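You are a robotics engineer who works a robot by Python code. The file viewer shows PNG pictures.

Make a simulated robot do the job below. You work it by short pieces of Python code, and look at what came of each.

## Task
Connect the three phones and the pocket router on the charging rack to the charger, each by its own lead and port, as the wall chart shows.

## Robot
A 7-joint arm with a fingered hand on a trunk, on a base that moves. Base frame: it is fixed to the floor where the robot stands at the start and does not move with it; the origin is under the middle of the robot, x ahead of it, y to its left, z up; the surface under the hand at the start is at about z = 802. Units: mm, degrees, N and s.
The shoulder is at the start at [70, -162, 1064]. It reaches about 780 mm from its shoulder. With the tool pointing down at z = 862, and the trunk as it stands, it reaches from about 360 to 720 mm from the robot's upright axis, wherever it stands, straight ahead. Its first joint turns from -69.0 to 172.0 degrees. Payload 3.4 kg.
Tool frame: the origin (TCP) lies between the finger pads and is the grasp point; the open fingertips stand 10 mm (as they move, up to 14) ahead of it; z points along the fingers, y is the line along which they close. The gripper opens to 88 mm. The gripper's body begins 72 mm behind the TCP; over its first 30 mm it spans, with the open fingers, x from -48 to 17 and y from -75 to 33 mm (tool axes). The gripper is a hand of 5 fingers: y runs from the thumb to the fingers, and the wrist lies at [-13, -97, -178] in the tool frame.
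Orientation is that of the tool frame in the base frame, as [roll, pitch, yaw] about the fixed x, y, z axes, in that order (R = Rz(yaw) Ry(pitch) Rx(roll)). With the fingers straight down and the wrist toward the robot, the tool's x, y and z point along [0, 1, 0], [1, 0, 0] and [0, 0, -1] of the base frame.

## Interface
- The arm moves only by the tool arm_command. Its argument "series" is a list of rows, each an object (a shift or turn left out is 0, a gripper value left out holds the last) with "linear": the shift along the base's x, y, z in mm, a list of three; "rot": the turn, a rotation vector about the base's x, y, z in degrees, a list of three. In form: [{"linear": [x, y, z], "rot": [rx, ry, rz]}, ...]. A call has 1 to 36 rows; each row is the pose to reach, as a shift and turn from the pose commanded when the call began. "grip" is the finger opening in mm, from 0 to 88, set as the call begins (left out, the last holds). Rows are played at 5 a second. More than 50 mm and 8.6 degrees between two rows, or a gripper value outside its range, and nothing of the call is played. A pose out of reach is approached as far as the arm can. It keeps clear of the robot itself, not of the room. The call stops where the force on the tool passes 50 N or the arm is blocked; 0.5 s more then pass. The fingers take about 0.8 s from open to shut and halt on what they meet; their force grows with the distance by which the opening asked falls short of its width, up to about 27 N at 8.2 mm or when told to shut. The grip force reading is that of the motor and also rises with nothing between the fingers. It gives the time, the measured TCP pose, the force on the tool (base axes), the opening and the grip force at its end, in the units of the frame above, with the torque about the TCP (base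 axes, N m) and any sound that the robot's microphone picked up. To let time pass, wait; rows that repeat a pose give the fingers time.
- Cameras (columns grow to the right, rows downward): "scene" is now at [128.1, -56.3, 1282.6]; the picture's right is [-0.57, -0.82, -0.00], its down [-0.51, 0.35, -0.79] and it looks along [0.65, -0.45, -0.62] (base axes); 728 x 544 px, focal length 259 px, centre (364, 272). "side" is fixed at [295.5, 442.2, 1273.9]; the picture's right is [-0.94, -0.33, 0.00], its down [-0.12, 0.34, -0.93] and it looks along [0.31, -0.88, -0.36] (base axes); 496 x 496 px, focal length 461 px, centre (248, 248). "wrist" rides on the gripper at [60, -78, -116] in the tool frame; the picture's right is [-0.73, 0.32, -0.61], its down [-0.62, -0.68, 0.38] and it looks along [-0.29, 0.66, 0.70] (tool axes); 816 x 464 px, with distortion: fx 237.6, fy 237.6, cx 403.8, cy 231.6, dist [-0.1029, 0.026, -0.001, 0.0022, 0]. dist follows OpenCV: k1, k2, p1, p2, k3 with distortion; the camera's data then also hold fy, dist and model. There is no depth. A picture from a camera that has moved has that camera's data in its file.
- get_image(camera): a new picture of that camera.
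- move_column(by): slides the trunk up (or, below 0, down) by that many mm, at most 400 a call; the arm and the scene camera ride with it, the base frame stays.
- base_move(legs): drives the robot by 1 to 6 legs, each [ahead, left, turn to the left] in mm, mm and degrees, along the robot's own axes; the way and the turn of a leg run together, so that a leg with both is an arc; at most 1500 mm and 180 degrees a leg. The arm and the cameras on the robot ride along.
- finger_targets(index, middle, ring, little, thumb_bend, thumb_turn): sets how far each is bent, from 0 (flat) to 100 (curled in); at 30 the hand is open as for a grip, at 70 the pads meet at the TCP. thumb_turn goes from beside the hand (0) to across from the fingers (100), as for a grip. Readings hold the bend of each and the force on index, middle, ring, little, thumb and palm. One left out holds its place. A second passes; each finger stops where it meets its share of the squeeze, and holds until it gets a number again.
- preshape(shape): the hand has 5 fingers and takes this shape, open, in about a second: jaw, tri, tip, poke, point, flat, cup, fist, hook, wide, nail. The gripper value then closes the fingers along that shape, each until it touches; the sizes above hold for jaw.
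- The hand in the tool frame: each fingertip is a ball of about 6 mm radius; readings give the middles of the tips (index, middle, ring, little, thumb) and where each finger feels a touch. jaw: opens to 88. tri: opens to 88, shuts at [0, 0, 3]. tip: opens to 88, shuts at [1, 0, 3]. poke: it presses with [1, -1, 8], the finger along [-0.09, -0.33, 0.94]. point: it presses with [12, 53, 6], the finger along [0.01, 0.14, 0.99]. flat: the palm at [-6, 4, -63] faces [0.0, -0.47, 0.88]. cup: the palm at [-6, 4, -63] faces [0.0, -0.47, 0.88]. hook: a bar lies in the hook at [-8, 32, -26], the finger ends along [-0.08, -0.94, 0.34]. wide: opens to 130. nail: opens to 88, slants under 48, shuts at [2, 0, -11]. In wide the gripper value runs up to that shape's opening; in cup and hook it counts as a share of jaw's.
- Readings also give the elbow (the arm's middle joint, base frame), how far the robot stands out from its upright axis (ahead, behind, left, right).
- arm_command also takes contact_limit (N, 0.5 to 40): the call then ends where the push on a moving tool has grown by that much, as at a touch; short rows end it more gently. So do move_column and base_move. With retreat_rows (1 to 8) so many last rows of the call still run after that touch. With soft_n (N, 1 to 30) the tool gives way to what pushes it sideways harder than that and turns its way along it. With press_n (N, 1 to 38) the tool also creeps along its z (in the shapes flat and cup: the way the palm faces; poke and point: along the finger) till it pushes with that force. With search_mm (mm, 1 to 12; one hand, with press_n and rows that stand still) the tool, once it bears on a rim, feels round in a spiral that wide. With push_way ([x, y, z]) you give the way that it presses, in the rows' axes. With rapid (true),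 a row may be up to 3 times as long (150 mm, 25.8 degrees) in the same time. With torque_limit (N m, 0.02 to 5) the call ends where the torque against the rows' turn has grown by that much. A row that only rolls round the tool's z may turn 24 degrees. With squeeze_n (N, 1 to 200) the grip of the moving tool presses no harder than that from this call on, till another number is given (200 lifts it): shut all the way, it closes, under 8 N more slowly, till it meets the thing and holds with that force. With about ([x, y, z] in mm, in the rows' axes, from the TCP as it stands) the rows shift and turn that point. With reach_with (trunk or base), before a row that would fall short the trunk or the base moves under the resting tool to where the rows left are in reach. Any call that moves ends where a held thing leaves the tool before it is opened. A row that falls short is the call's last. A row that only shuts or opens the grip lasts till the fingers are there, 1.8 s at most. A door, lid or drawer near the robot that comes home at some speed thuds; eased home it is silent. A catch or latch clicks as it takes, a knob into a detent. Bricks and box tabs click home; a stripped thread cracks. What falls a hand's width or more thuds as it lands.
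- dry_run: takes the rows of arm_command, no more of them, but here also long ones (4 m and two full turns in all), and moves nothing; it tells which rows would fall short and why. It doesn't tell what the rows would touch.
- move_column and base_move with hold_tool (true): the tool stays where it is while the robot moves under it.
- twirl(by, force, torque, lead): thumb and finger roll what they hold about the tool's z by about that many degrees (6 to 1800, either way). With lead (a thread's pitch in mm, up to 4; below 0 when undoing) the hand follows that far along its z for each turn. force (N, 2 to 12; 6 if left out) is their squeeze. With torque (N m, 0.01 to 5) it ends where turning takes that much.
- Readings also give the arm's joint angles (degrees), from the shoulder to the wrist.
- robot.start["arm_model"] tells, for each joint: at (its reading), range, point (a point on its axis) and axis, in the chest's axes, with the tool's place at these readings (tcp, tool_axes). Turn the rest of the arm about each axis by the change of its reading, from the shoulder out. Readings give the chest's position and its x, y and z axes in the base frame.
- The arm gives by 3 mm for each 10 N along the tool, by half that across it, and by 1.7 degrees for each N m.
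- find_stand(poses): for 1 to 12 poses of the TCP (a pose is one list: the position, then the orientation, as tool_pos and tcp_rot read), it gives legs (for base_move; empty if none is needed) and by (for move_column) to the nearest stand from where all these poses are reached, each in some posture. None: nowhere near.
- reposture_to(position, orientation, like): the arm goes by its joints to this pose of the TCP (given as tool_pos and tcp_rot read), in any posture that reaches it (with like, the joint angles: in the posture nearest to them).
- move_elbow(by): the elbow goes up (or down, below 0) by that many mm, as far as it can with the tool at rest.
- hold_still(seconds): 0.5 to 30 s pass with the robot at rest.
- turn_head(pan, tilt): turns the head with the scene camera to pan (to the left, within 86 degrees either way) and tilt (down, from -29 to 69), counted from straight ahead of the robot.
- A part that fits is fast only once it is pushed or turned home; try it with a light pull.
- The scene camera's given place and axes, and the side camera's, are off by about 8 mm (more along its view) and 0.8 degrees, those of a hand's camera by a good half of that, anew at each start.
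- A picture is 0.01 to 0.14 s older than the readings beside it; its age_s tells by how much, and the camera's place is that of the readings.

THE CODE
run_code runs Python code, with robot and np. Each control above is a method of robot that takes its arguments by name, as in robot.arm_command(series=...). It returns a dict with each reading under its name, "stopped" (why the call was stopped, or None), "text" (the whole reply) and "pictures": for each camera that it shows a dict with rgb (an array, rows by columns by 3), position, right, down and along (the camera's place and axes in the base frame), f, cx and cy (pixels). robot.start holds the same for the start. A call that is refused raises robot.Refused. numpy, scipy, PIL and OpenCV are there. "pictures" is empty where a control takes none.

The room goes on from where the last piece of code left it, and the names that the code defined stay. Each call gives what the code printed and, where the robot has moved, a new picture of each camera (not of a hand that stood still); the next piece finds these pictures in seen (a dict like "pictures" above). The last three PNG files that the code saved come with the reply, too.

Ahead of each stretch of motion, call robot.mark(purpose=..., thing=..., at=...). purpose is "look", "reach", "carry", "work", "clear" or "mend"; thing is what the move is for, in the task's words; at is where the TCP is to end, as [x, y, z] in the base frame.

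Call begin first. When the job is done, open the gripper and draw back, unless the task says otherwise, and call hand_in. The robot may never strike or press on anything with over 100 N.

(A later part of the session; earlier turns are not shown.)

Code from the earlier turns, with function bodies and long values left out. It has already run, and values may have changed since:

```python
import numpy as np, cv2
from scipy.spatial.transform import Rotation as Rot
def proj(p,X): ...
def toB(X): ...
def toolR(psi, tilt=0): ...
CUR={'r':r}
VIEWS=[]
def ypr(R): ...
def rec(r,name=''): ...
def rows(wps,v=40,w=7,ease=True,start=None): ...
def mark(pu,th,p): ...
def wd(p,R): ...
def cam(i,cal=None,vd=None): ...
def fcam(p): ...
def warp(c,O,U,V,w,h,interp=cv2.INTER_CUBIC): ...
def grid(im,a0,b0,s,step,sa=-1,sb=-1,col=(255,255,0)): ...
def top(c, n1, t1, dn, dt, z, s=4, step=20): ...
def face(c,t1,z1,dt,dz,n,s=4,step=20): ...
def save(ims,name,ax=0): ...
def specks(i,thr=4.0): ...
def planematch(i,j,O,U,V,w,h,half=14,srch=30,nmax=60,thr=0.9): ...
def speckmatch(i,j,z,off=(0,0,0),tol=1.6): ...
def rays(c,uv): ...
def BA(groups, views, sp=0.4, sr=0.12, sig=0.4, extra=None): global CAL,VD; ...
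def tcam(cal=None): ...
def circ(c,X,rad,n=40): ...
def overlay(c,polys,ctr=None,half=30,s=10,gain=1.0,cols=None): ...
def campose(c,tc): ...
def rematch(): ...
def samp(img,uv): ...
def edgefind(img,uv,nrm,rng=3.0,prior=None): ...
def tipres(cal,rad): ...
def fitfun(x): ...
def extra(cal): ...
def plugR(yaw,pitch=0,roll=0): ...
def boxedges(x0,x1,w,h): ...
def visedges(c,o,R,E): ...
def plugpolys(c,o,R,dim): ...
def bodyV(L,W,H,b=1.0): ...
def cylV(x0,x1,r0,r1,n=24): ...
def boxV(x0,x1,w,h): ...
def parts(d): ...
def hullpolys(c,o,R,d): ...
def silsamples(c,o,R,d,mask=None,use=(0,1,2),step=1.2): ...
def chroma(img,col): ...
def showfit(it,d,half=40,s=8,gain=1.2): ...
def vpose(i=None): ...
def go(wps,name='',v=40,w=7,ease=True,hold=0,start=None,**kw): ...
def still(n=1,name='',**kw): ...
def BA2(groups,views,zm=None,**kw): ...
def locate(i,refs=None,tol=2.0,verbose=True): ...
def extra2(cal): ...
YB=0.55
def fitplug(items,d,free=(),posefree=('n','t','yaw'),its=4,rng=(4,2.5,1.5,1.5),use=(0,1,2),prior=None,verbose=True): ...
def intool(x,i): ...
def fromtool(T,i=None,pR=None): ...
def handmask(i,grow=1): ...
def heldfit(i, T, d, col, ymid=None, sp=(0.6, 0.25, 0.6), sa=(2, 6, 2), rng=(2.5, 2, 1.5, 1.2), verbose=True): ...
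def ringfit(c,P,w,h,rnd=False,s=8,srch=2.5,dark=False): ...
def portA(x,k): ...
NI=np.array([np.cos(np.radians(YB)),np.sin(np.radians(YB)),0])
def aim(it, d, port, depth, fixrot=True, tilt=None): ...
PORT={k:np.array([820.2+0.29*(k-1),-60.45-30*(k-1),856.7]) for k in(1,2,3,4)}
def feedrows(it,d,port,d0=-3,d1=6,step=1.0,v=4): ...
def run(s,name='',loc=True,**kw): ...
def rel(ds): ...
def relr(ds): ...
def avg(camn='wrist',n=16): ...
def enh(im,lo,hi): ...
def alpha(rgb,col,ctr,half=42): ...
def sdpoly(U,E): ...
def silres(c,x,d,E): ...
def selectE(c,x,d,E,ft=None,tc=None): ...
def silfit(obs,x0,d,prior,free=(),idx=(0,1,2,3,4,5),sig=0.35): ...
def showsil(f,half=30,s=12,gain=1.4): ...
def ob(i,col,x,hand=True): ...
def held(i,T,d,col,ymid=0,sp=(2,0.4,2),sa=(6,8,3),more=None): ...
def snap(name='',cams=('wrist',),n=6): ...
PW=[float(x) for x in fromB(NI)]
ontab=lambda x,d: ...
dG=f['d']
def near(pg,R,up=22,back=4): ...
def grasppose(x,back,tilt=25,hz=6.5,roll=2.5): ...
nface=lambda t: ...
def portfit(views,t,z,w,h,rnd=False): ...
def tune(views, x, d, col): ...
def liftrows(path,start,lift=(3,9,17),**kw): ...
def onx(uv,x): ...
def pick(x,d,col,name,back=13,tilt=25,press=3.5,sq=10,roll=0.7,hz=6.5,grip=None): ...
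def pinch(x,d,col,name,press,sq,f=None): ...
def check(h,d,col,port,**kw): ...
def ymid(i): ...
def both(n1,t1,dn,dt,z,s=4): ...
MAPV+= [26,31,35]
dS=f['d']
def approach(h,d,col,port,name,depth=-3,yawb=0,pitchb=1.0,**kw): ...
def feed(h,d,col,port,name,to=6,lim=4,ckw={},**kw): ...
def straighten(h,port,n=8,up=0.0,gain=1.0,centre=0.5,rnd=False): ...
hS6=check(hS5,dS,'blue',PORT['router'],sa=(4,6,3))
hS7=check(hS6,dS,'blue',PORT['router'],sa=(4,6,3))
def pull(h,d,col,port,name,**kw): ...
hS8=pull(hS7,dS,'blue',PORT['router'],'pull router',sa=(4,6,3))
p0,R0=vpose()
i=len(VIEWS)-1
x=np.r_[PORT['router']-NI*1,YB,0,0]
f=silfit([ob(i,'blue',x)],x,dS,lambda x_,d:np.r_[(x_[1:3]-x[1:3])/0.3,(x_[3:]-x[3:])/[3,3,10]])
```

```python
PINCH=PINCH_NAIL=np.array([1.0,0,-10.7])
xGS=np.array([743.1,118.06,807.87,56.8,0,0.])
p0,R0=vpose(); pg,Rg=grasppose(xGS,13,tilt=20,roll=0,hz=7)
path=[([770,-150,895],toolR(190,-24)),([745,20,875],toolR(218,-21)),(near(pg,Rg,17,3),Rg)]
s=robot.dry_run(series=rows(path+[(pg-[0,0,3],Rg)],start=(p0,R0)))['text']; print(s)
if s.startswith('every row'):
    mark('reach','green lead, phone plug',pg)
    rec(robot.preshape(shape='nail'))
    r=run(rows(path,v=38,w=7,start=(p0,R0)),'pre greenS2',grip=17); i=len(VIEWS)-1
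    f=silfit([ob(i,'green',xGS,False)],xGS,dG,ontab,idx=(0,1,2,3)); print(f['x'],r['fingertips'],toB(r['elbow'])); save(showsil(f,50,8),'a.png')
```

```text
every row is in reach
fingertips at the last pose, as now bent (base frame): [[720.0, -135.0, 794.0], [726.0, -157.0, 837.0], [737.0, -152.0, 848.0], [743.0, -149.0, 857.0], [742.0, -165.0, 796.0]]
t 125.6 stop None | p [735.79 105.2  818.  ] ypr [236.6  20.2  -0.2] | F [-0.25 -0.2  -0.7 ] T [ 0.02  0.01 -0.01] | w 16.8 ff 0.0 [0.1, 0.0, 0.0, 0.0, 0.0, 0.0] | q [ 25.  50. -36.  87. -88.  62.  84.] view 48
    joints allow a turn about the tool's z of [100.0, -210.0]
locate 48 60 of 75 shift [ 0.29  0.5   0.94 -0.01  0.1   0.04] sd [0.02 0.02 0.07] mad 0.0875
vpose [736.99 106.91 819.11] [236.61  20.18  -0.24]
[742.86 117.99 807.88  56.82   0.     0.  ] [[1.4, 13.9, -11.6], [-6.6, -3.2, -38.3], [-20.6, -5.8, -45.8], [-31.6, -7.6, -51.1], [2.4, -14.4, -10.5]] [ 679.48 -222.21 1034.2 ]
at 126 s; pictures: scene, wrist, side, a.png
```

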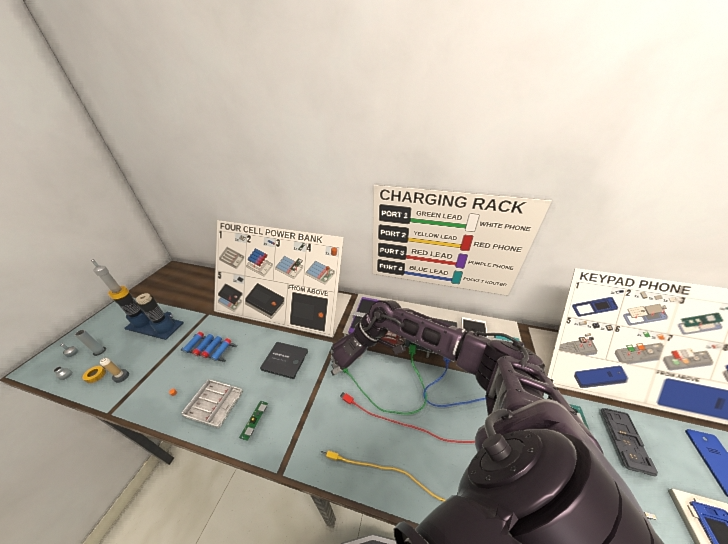

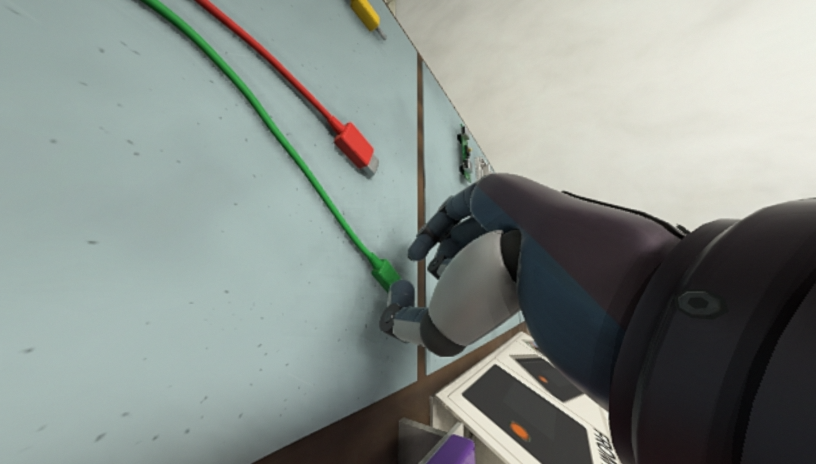

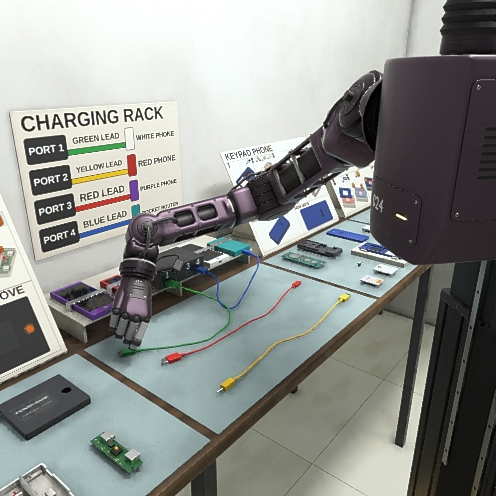

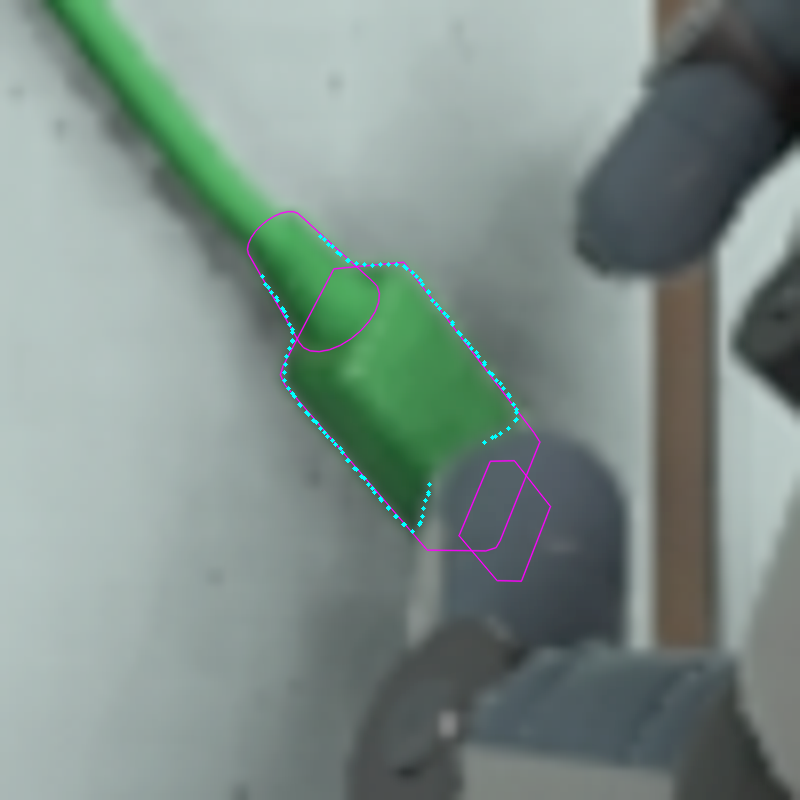

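```python
PINCH=PINCH_NAIL=np.array([1.8,0,-11.0]); MAPV+=[38,48]
def selectE(c,x,d,E,ft=None,tc=None):
    R=plugR(*x[3:]); a,b=proj(c,np.array([[-d['L']-d['rl']+2.0,0,0],[-d['L'],0,0]])@R.T+x[:3]); u=(b-a)/np.linalg.norm(b-a)
    keep=((E-a)@u>0)&(np.abs(silres(c,x,d,E))<6)&(E[:,1]<461)&(E[:,1]>3); E=E[keep]; one=np.zeros(len(E),bool)
    if ft is not None:
        tc=tcam(); ft=np.array(ft); tp=proj(tc,ft[4])[0]
        if ft[4][2]<-5: th=np.vstack([proj(tc,circ(tc,ft[4],7.0)),proj(tc,circ(tc,ft[4]+[0,-17,0],7.0))])
        else: th=np.vstack([proj(tc,circ(tc,ft[4],7.4)),[[tp[0]+8,tp[1]-15],[tp[0]+40,tp[1]-13],[440,335],[tp[0]+10,tp[1]+16]]])
        one|=sdpoly(th,E)<1.8
        ip=proj(tc,ft[0]+[0,-3,0])[0]; one|=(np.linalg.norm(E-ip,axis=1)<(8 if CUR['r']['finger forces'][0]>9 else 4))&(ft[0][1]-ft[4][1]<d['W']+14)
    return E,one
xGS=f['x']
hG=pick(xGS,dG,'green','greenS nail',back=13,tilt=20,press=3,sq=6,roll=0,hz=7,grip=21)
```

```text
t 127.8 stop stopped in row 7: the force on the tool changed by as much as was asked; the commanded pose now lies on the row's line, as far along as the tool got | p [738.34 110.49 799.3 ] ypr [237.2  19.8   0.1] | F [ 0.2  -0.25  1.9 ] T [-0.02  0.02 -0.02] | w 21.7 ff 0.1 [1.3, 0.1, 0.0, 0.0, 0.0, 0.2] | q [ 26.  48. -37.  82. -89.  62.  81.] view 49
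    touch [[4.4, 12.2, -5.3], None, None, None, None]
    joints allow a turn about the tool's z of [100.0, -210.0]
    stopped in row 7 the force on the tool changed by as much as was asked; the commanded pose now lies on the row's line, as far along as the tool got
locate 49 56 of 66 shift [-0.07  0.78  0.7  -0.1   0.03  0.14] sd [0.02 0.01 0.09] mad 0.105
vpose [738.62 112.09 800.49] [237.18  19.9    0.05]
[[1.8, 15.3, -11.3], [-6.6, -3.2, -38.3], [-20.6, -5.8, -45.8], [-31.6, -7.6, -51.1], [0.9, -16.4, -12.9]]
plug [742.66 118.03 807.87  56.93   0.     0.  ] gp [-12.62   0.13   2.35]
t 129.0 stop None | p [738.14 110.74 798.8 ] ypr [237.1  19.8   0.2] | F [0.32 0.01 1.3 ] T [-0.02 -0.02  0.01] | w 10.9 ff 3.2 [3.6, 0.1, 0.1, 0.0, 3.0, 0.0] | q [ 26.  48. -37.  82. -89.  61.  82.] view 50
    touch [[2.3, 5.1, -8.8], None, None, None, [1.9, -7.2, -11.8]]
    joints allow a turn about the tool's z of [100.0, -210.0]
locate 50 62 of 70 shift [-0.1   0.84  0.68 -0.11  0.02  0.13] sd [0.02 0.01 0.07] mad 0.125
vpose [738.38 112.42 799.93] [237.16  19.86   0.08]
view 50 x [742.41 117.12 807.83  60.22  -1.15  -0.16] sd [0.2  0.47 0.29 0.81 0.74 1.72] tip [745.64 122.76 807.7 ] gp [-11.53   1.46   1.61] cost 6.2
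[[2.9, 9.2, -11.0], [-6.6, -2.4, -41.3], [-21.7, -6.4, -48.6], [-30.0, -7.3, -52.2], [1.9, -13.1, -13.3]]
at 129 s; pictures: scene, wrist, side, a.png
```

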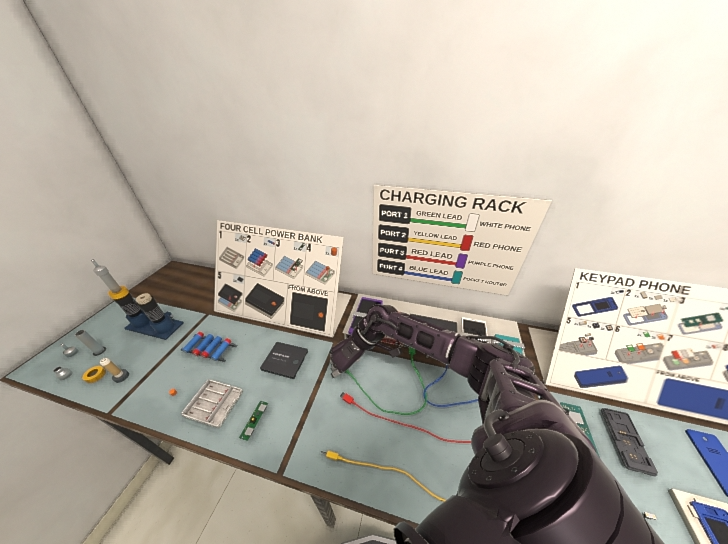

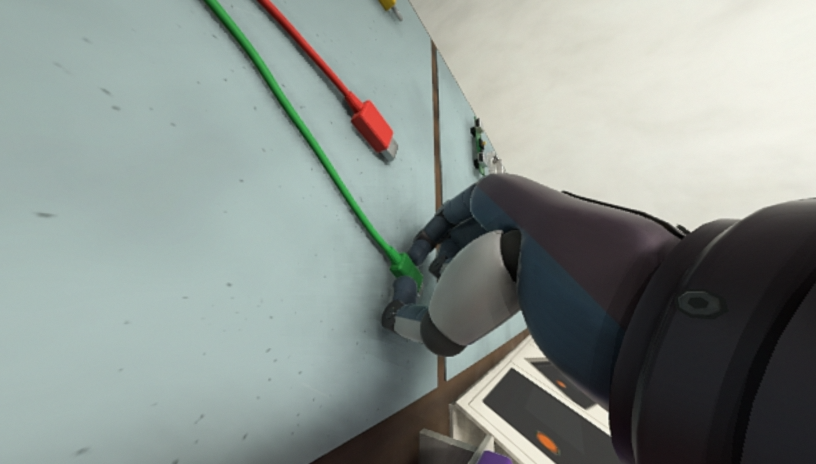

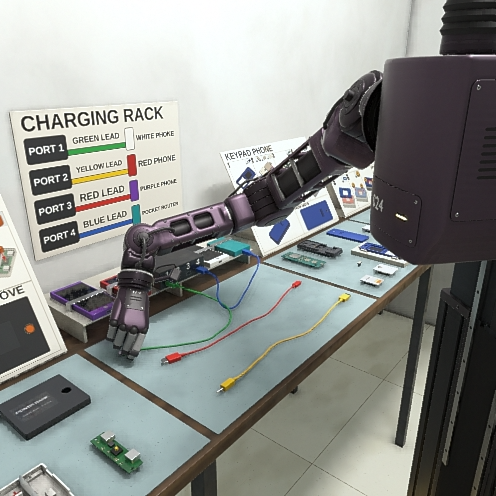

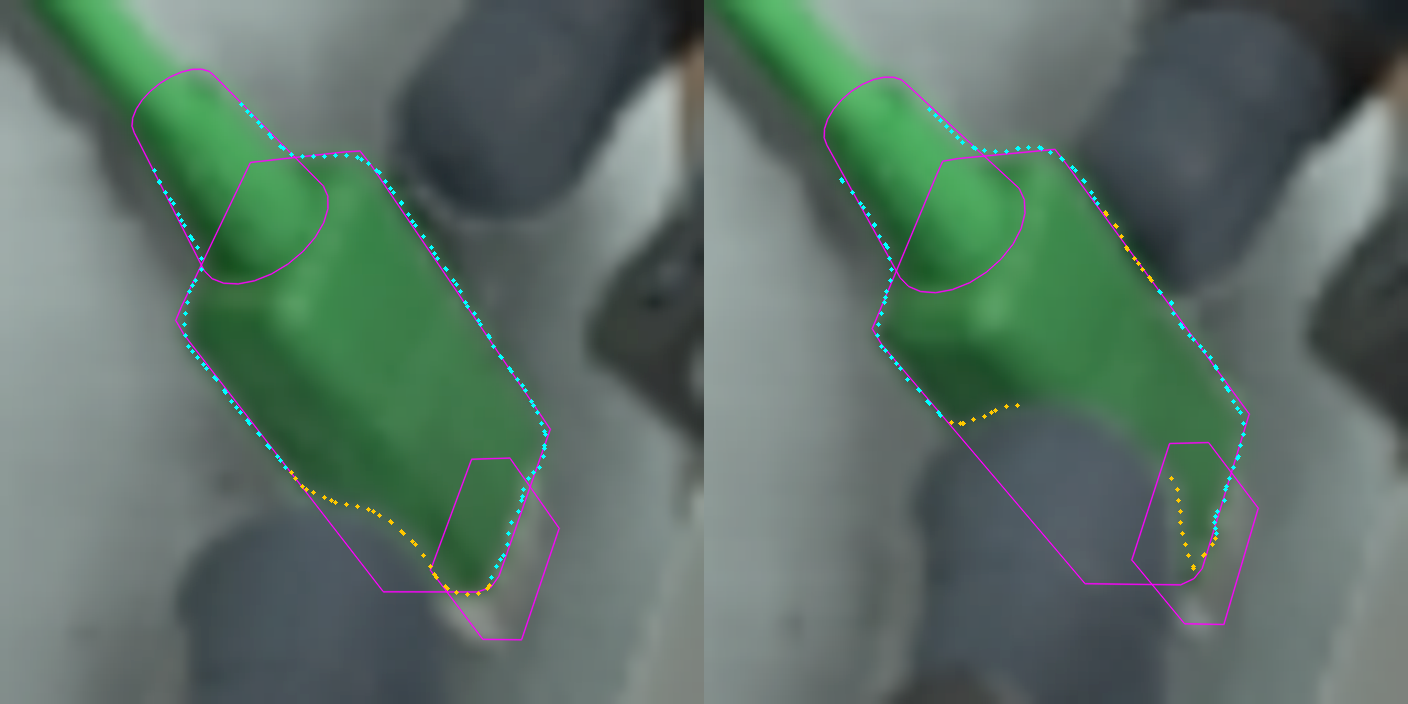

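```python
dG['l']=6.0; dG['w']=8.2
hG=tune((49,50),hG['x']*[1,1,0,1,0,0]+[0,0,807.8,0,0,0],dG,'green'); dG2=hG['d']
p0,R0=vpose(); pa_,Ra=aim(hG,dG2,PORT['white'],-10); print(pa_,ypr(Ra))
path=[([735,85,848],toolR(225,-20)),([742,-60,885],toolR(196,-20)),([762,-185,875],Ra),(pa_+[-6,0,7],Ra),(pa_,Ra)]
s=robot.dry_run(series=rows(path+[aim(hG,dG2,PORT['white'],7)],start=(p0,R0)))['text']; print(s)
if s.startswith('every row'):
    mark('carry','green lead to the white phone',aim(hG,dG2,PORT['white'],6)[0])
    r=run(liftrows(path,(p0,R0),lift=(4,11,19),v=28,w=6),'pre white')
    hG2=check(hG,dG2,'green',PORT['white']); save(showsil(hG2,36,12),'a.png')
```

```text
49 [742.6  117.86 807.8   56.61   0.     0.  ] {'L': 23.09, 'W': 11.92, 'H': 8.0, 'r0': 2.39, 'r1': 3.51} 3.6
50 [742.53 117.28 807.8   59.12   0.     0.  ] {'L': 23.44, 'W': 11.93, 'H': 7.9, 'r0': 2.33, 'r1': 3.47} 5.3
gp [-11.73   1.27   1.87]
[ 799.45 -222.35  842.44] [178.6   19.86   0.08]
every row is in reach
fingertips at the last pose, as now bent (base frame): [[687.0, -478.0, 850.0], [682.0, -489.0, 883.0], [691.0, -495.0, 894.0], [697.0, -499.0, 901.0], [679.0, -499.0, 853.0]]
t 133.7 stop None | p [ 800.97 -223.    840.5 ] ypr [178.8  19.8   0.4] | F [ 0.6  -1.06 -0.1 ] T [ 0.02  0.04 -0.02] | w 7.3 ff 3.1 [2.8, 0.0, 0.0, 0.0, 2.8, 0.0] | q [  23.  103.  -91.  102. -122.  -21.  169.] view 51
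    touch [[3.5, 4.5, -10.2], None, None, None, [2.2, -7.9, -12.4]]
    joints allow a turn about the tool's z of [100.0, 0.0]
locate 51 54 of 95 shift [ 0.11  0.36  0.44 -0.03  0.02 -0.  ] sd [0.04 0.05 0.09] mad 0.1275
vpose [ 801.18 -222.65  840.9 ] [178.58  19.78   0.23]
view 51 x [ 807.67 -224.91  847.69   -2.32    0.12    0.08] sd [0.42 0.35 0.33 0.86 0.82 1.79] tip [ 813.67 -225.15  847.7 ] gp [-11.99   1.96   2.97] cost 5.9
   depth,left,up [-8.11 -1.87 -2.61] tips [3.0, 8.9, -10.5] [2.1, -12.9, -11.7]
at 134 s; pictures: scene, wrist, side, a.png
```

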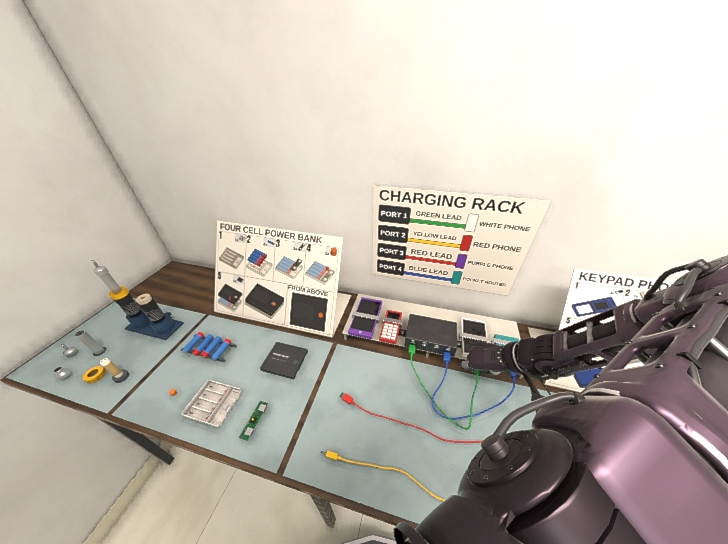

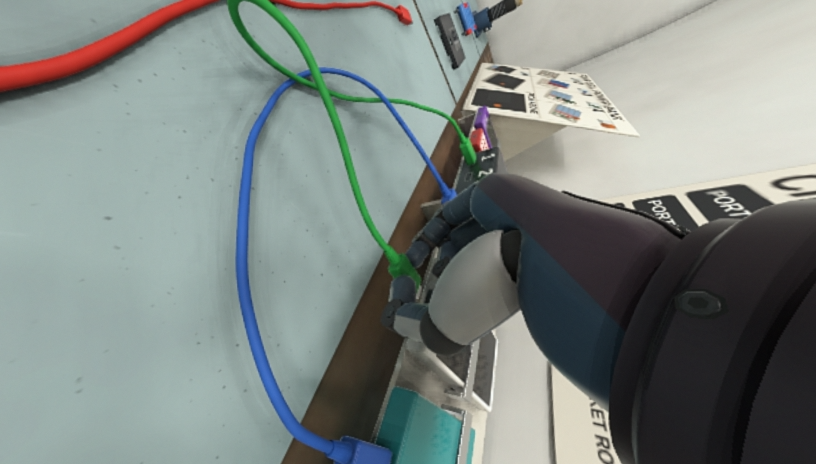

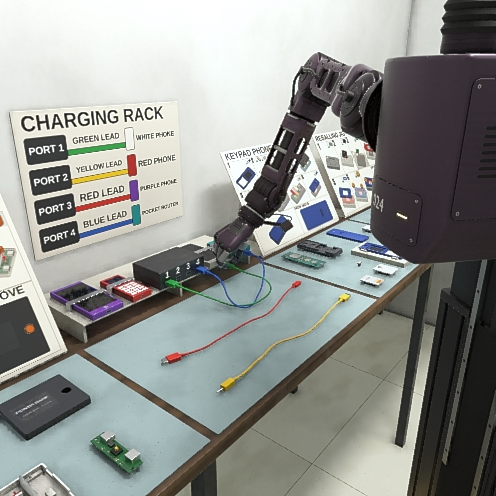

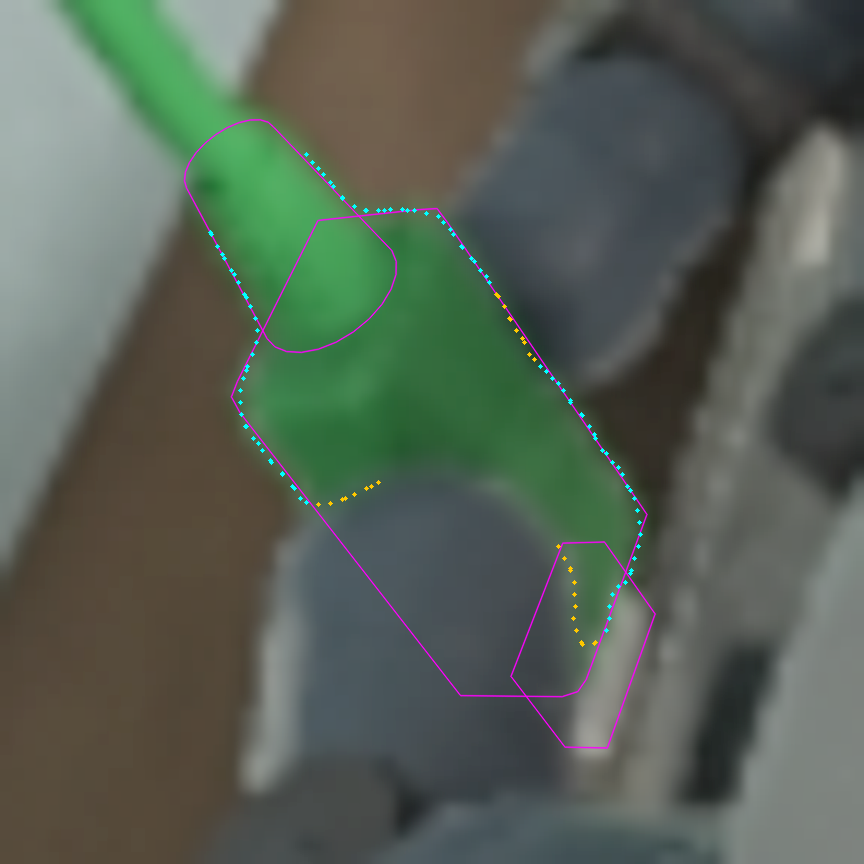

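```python
mark('work','green lead into the white phone',aim(hG2,dG2,PORT['white'],6)[0])
hG3=approach(hG2,dG2,'green',PORT['white'],'mouth white',depth=-2.5); ims=showsil(hG3,34,10)
if abs(hG3['e'][1])<2 and abs(hG3['e'][2])<2 and hG3['e'][0]<0:
    hG4=feed(hG3,dG2,'green',PORT['white'],'feed white',to=6,lim=4.5,squeeze_n=8); ims+=showsil(hG4,34,10)
save(ims,'a.png',1)
```

```text
t 135.0 stop None | p [ 805.16 -222.22  843.8 ] ypr [181.5  20.9   0.3] | F [ 0.44 -0.05  0.  ] T [-0.01 -0.   -0.02] | w 7.3 ff 3.2 [2.9, 0.0, 0.0, 0.0, 2.8, 0.0] | q [  18.  104.  -86.  101. -125.  -23.  170.] view 52
    touch [[3.0, 5.8, -10.0], None, None, None, [2.3, -7.5, -11.9]]
    joints allow a turn about the tool's z of [110.0, 0.0]
locate 52 55 of 103 shift [-0.07  1.34  1.33  0.06  0.04  0.06] sd [0.05 0.06 0.11] mad 0.13
vpose [ 805.95 -220.36  844.25] [181.48  20.96   0.28]
view 52 x [ 812.79 -222.08  850.91    0.06    1.79   -1.25] sd [0.42 0.38 0.34 0.9  0.82 1.78] tip [ 818.78 -222.07  851.1 ] gp [-12.35   1.56   3.4 ] cost 7.4
   depth,left,up [-2.97  1.16  0.79] tips [3.0, 8.9, -10.5] [2.1, -12.9, -11.7]
t 137.3 stop stopped in row 9: the force on the tool changed by as much as was asked; the commanded pose now lies on the row's line, as far along as the tool got | p [ 810.16 -222.21  843.6 ] ypr [181.5  20.9   0.3] | F [-0.93  0.51 -0.1 ] T [-0.01 -0.01  0.03] | w 8.1 ff 7.7 [7.9, 0.0, 0.1, 0.0, 7.4, 0.0] | q [  12.  103.  -81.   99. -124.  -24.  170.] view 53
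    touch [[1.1, 4.4, -7.6], None, None, None, [1.8, -7.5, -8.5]]
    joints allow a turn about the tool's z of [110.0, 0.0]
    stopped in row 9 the force on the tool changed by as much as was asked; the commanded pose now lies on the row's line, as far along as the tool got
locate 53 53 of 100 shift [-0.07  1.18  0.89  0.01  0.03  0.  ] sd [0.05 0.05 0.11] mad 0.1275
vpose [ 810.29 -221.45  844.03] [181.52  21.09   0.33]
view 53 x [ 814.69 -224.32  851.31   -2.6     1.14    0.91] sd [0.41 0.38 0.34 0.91 0.81 1.74] tip [ 820.68 -224.59  851.43] gp [-10.1    2.37   2.5 ] cost 9.0
   depth,left,up [-1.09 -1.38  1.12] tips [2.8, 7.8, -10.2] [2.8, -13.1, -11.1]
at 137 s; pictures: scene, wrist, side, a.png
```

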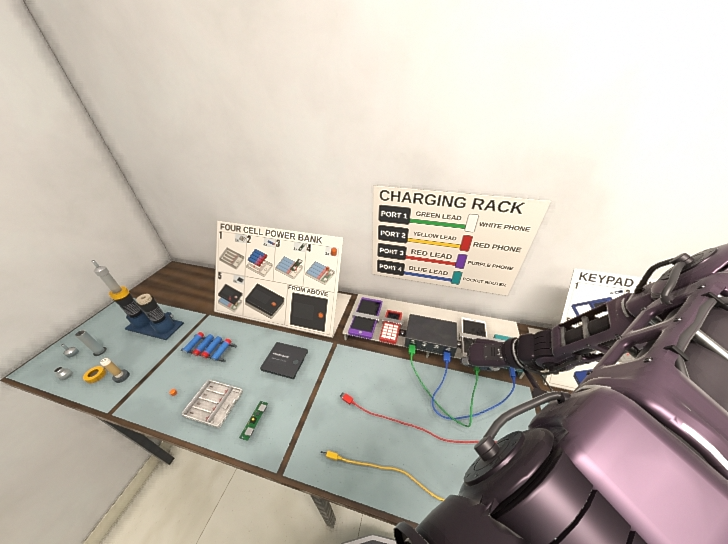

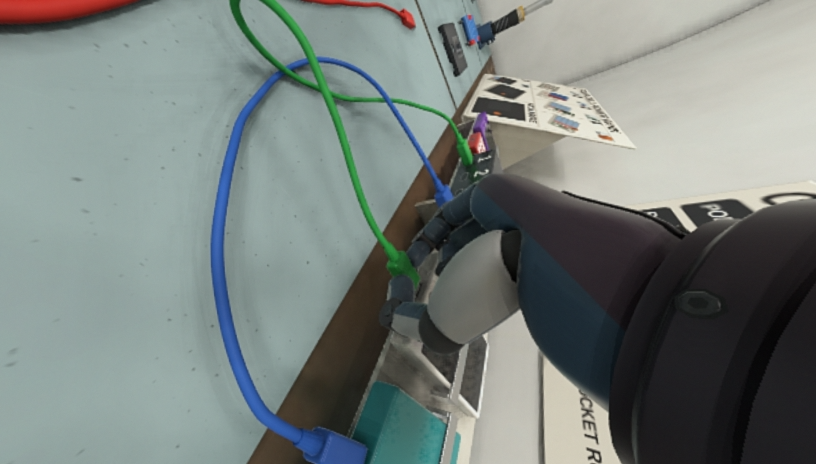

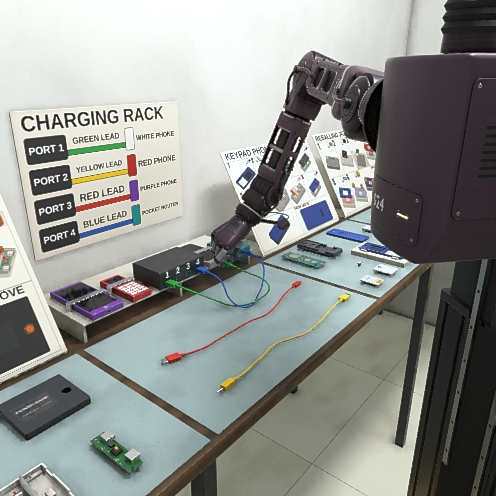

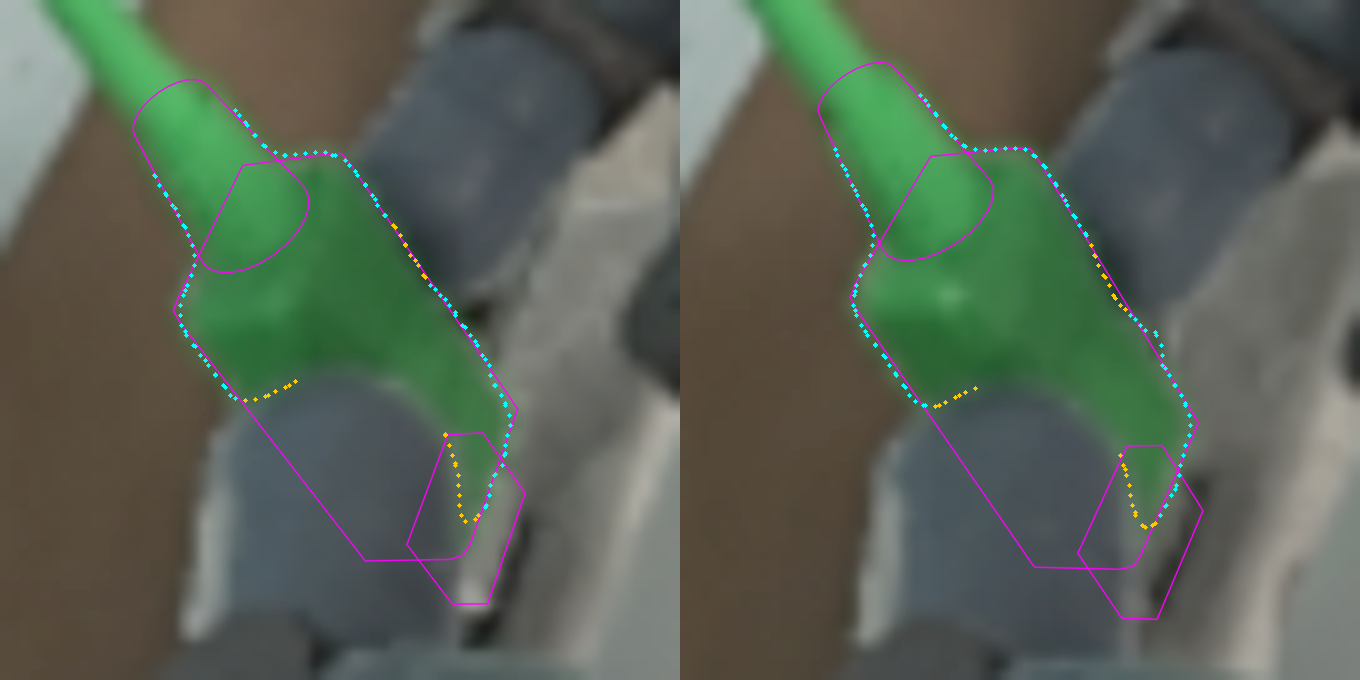

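```python
def onaxis(h,d,col,port,sa=(5,6,3)):
    # refit with the tip held on the socket's axis, to read the depth
    i=len(VIEWS)-1
    def more(x):
        e=(x[:3]+plugR(*x[3:])@[d['l'],0,0]-port)@plugR(YB); return e[1:]/0.35
    h2=held(i,h['T'],d,col,ymid=ymid(i),sp=(2,1.0,2),sa=sa,more=more); h2['e']=(h2['tip']-port)@plugR(YB); print('   on axis: depth,left,up',h2['e']); return h2
hG4=onaxis(hG4,dG2,'green',PORT['white'])
r=run(straighten(hG4,PORT['white'],n=9,gain=0.8,centre=0.5),'press white',press_n=13,push_way=PW,squeeze_n=15)
hG5=onaxis(hG4,dG2,'green',PORT['white']); print(r['fingertips']); save(showsil(hG5,36,12),'a.png')
```

```text
view 53 x [ 815.3  -223.42  850.55   -1.52    0.43    3.06] sd [0.42 0.26 0.25 0.95 0.93 1.68] tip [ 821.29 -223.58  850.6 ] gp [-10.66   1.77   3.09] cost 11.4
   on axis: depth,left,up [-0.47 -0.37  0.29]
shift [ 0.   -0.39 -0.11] turn [-1.22  0.36  1.65]
t 139.4 stop None | p [ 816.04 -221.99  842.9 ] ypr [183.6  20.3   1.5] | F [-7.02  2.34  0.2 ] T [-0.   -0.02 -0.02] | w 7.2 ff 15.2 [15.4, 0.1, 0.0, 0.0, 13.8, 0.0] | q [  -4.  104.  -68.   97. -125.  -26.  173.] view 54
    mean force [-7.8, 4.29, 1.05]
    touch [[1.5, 4.5, -6.8], None, None, None, [1.8, -8.0, -6.7]]
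    joints allow a turn about the tool's z of [120.0, 0.0]
locate 54 58 of 112 shift [-0.16  1.11  1.3   0.   -0.04 -0.  ] sd [0.05 0.05 0.1 ] mad 0.1175
vpose [ 816.77 -221.25  844.89] [183.51  20.44   1.52]
view 54 x [ 817.1  -223.21  851.05   -1.77   -4.91    5.09] sd [0.38 0.25 0.26 0.97 0.85 1.69] tip [ 823.07 -223.4   850.54] gp [-6.2   1.99  2.83] cost 10.6
   on axis: depth,left,up [ 1.31 -0.21  0.23]
[[2.8, 7.8, -10.2], [-7.1, -1.5, -49.9], [-21.3, -3.0, -54.6], [-31.4, -3.9, -59.4], [3.9, -12.4, -11.4]]
at 140 s; pictures: scene, wrist, side, a.png
```

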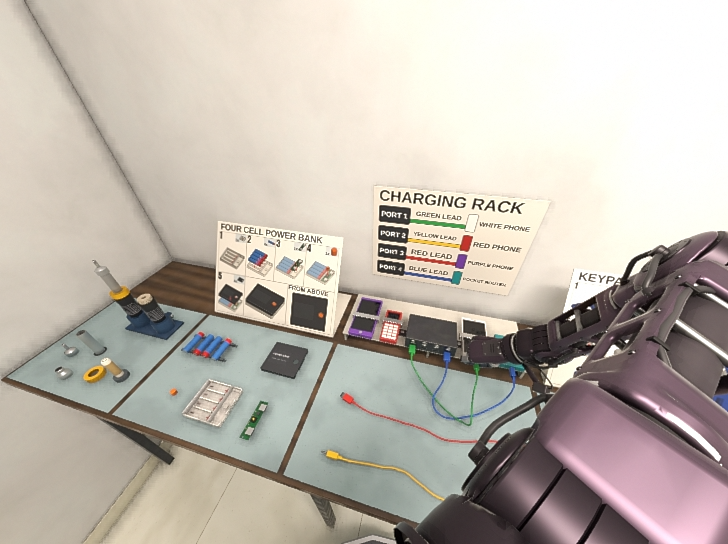

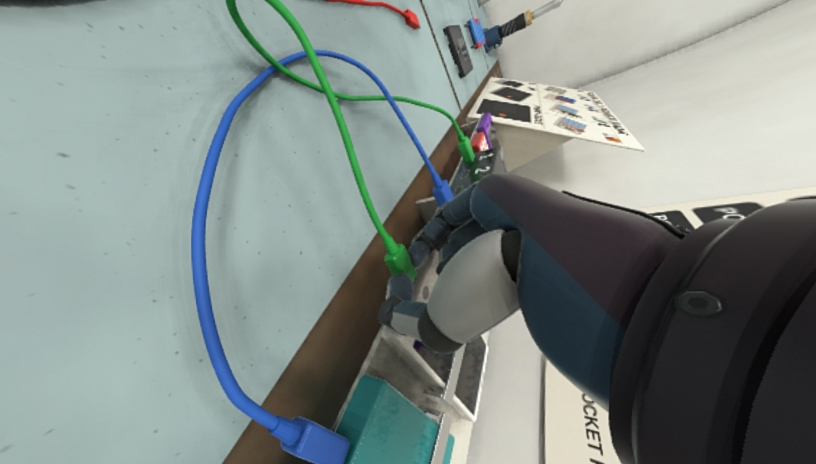

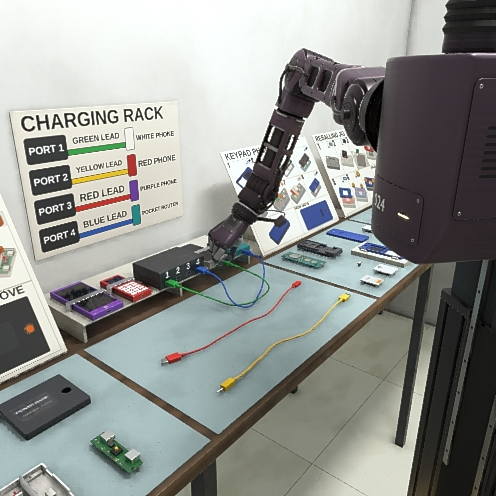

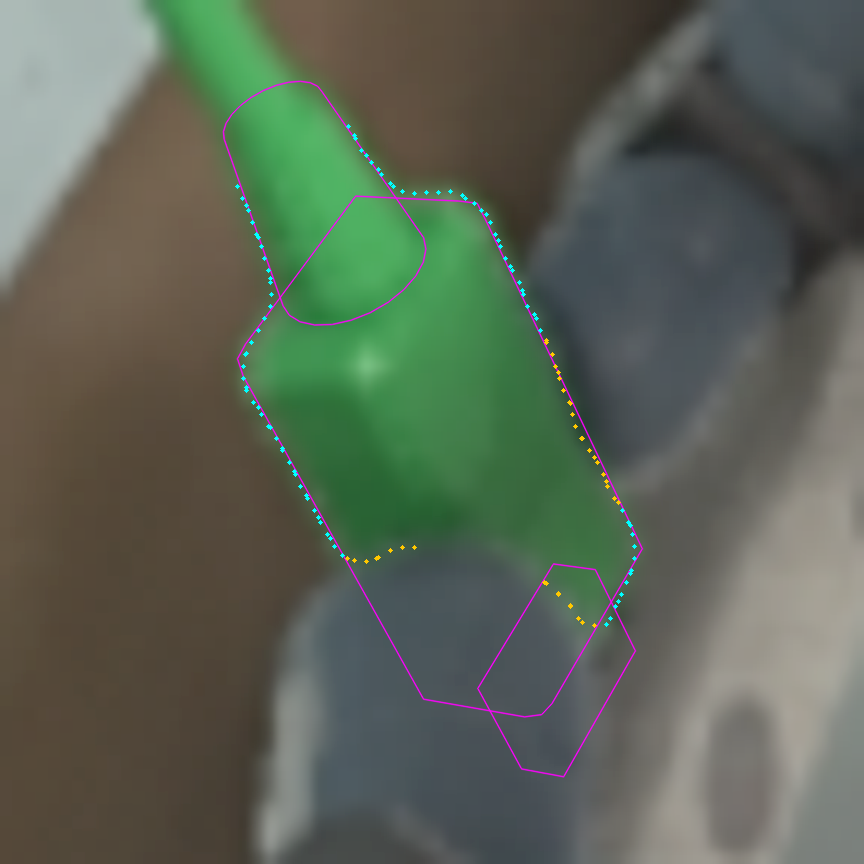

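```python
p,R=vpose(); dR=Rot.from_rotvec([0,-4.5,0],degrees=True).as_matrix(); tip=hG5['tip']; dl=tip+dR@(p-tip)-p; print(dl)
full=np.r_[dl[0]-0.3,0.3,dl[2]-0.4,0,-4.5,0]
r=run(relr([full*.5]+[full]*6),'press white 2',press_n=14,push_way=PW,squeeze_n=27)
hG6=onaxis(hG5,dG2,'green',PORT['white']); print(r['fingertips']); save(showsil(hG6,36,12),'a.png')
```

```text
[ 0.46  0.   -0.48]
t 141.1 stop None | p [ 820.95 -223.5   842.5 ] ypr [183.7  24.7   1.6] | F [-9.62  1.29  2.6 ] T [-0.03 -0.06 -0.03] | w 6.2 ff 26.7 [26.5, 0.0, 0.0, 0.0, 24.6, 0.1] | q [   1.  103.  -73.   98. -116.  -26.  160.] view 55
    mean force [-9.82, 6.33, 2.03]
    touch [[0.7, 4.1, -6.3], None, None, None, [3.4, -7.9, -6.4]]
    joints allow a turn about the tool's z of [110.0, -90.0]
    heard snap
locate 55 48 of 92 shift [-0.32  1.51  1.28 -0.03  0.01  0.01] sd [0.05 0.06 0.1 ] mad 0.1725
vpose [ 820.83 -221.42  844.26] [183.47  24.76   1.57]
view 55 x [ 819.92 -223.39  850.62    0.12   -1.42    7.47] sd [0.41 0.26 0.25 0.94 0.83 1.52] tip [ 825.92 -223.37  850.47] gp [-5.4   2.24  2.46] cost 6.4
   on axis: depth,left,up [ 4.15 -0.21  0.16]
[[2.8, 7.8, -10.2], [-7.3, -1.1, -48.8], [-21.3, -3.0, -54.6], [-31.4, -3.9, -59.4], [3.9, -12.4, -11.4]]
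at 141 s; pictures: scene, wrist, side, a.png
```

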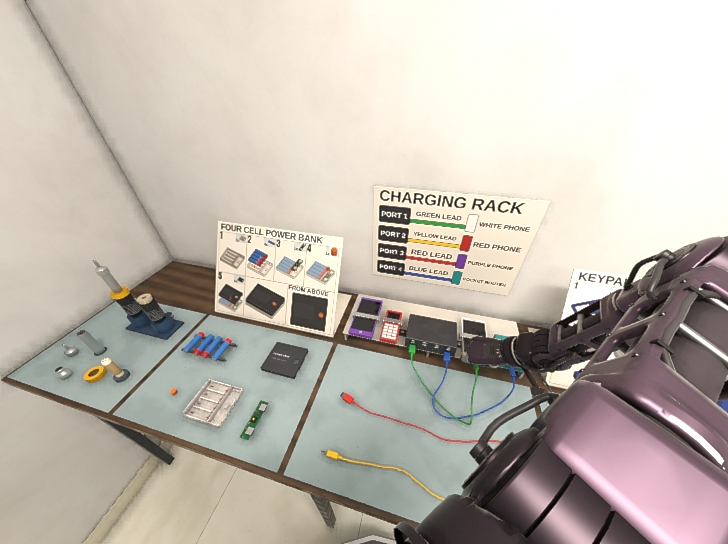

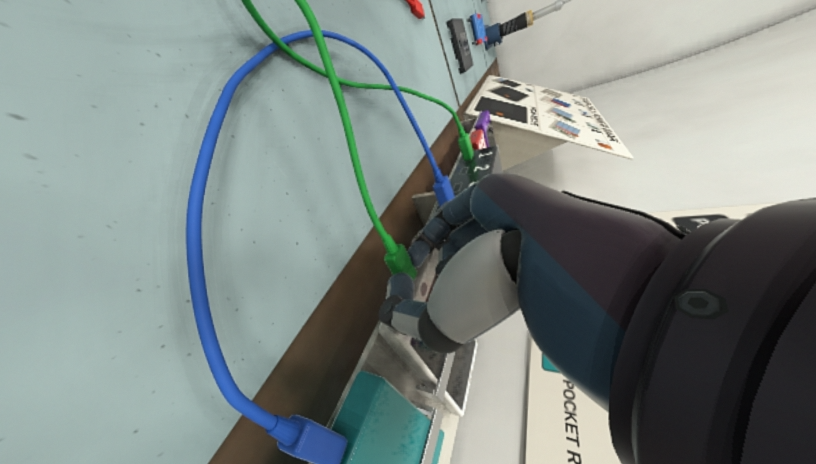

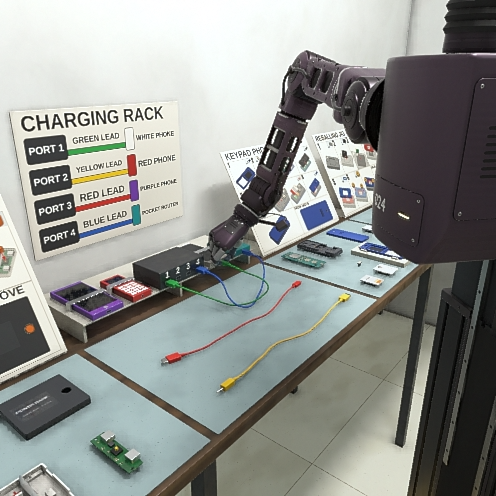

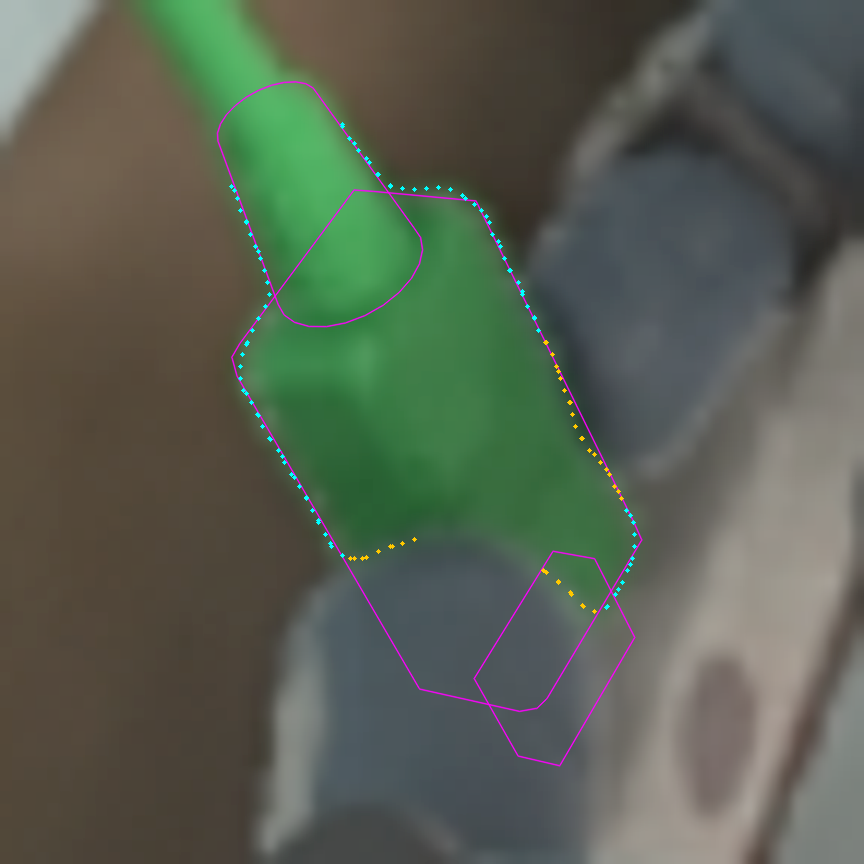

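```python
def pull(h,d,col,port,name,extra=0):
    F=-toB(CUR['r']['ft_force'])[0]; D=0.46*F+3.2+extra
    run(rel([-NI*D*k for k in(.35,.7,1,1)]),name); return onaxis(h,d,col,port)
hG7=pull(hG6,dG2,'green',PORT['white'],'pull white',extra=-0.5)
p0,R0=vpose(); mark('clear','green lead, phone plug',p0+[-8,0,0])
r=run(rel([[0,0,0],[0,0,0],[0,0,0],[-3,-1,0],[-8,-2,0]]),'release white',grip=22); i=len(VIEWS)-1
def seat(i,d,col,port,hand=True):
    x=np.r_[port-NI*1,YB,0,0]
    f=silfit([ob(j,col,x,hand) for j in np.atleast_1d(i)],x,d,lambda x_,d_:np.r_[(x_[1:3]-x[1:3])/0.3,(x_[3:]-x[3:])/[3,3,5 if not d.get('round') else 20]]); print('seat',f['x'],'gap',(port-f['x'][:3])@NI,'cost',round(f['cost'],1)); return f
f=seat(i,dG2,'green',PORT['white']); save(showsil(f,36,12),'a.png')
```

```text
t 142.4 stop None | p [ 817.34 -223.53  841.6 ] ypr [183.5  24.8   1.6] | F [1.73 1.38 2.1 ] T [ 0.    0.02 -0.02] | w 4.7 ff 27.1 [23.3, 0.1, 0.0, 0.1, 23.8, 0.1] | q [   2.  103.  -74.   99. -114.  -26.  158.] view 56
    touch [[-0.2, 5.4, -5.8], None, None, None, [-0.7, -8.1, -6.2]]
    joints allow a turn about the tool's z of [100.0, -100.0]
locate 56 50 of 98 shift [ 0.85  0.87  1.14 -0.04 -0.13 -0.05] sd [0.06 0.05 0.13] mad 0.145
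vpose [ 818.67 -222.18  843.7 ] [183.43  24.95   1.61]
view 56 x [ 820.14 -223.53  850.42    3.11    1.11    4.28] sd [0.42 0.26 0.25 0.87 0.85 1.51] tip [ 826.13 -223.21  850.54] gp [-7.62  1.9   2.5 ] cost 8.9
   on axis: depth,left,up [ 4.37 -0.05  0.23]
t 144.4 stop None | p [ 809.39 -225.36  841.1 ] ypr [183.5  24.8   1.6] | F [-0.08  0.5  -0.1 ] T [0.03 0.04 0.01] | w 22.3 ff 0.1 [0.1, 0.0, 0.0, 0.0, 0.1, 0.1] | q [   2.  104.  -75.  101. -111.  -27.  155.] view 57
    joints allow a turn about the tool's z of [100.0, -100.0]
locate 57 52 of 101 shift [0.4  1.71 1.4  0.01 0.06 0.04] sd [0.04 0.05 0.1 ] mad 0.14
vpose [ 810.38 -223.34  843.13] [183.52  24.86   1.56]
seat [ 820.56 -223.33  850.6     1.42    2.76    1.28] gap 1.1987791722395973 cost 10.0
at 144 s; pictures: scene, wrist, side, a.png
```

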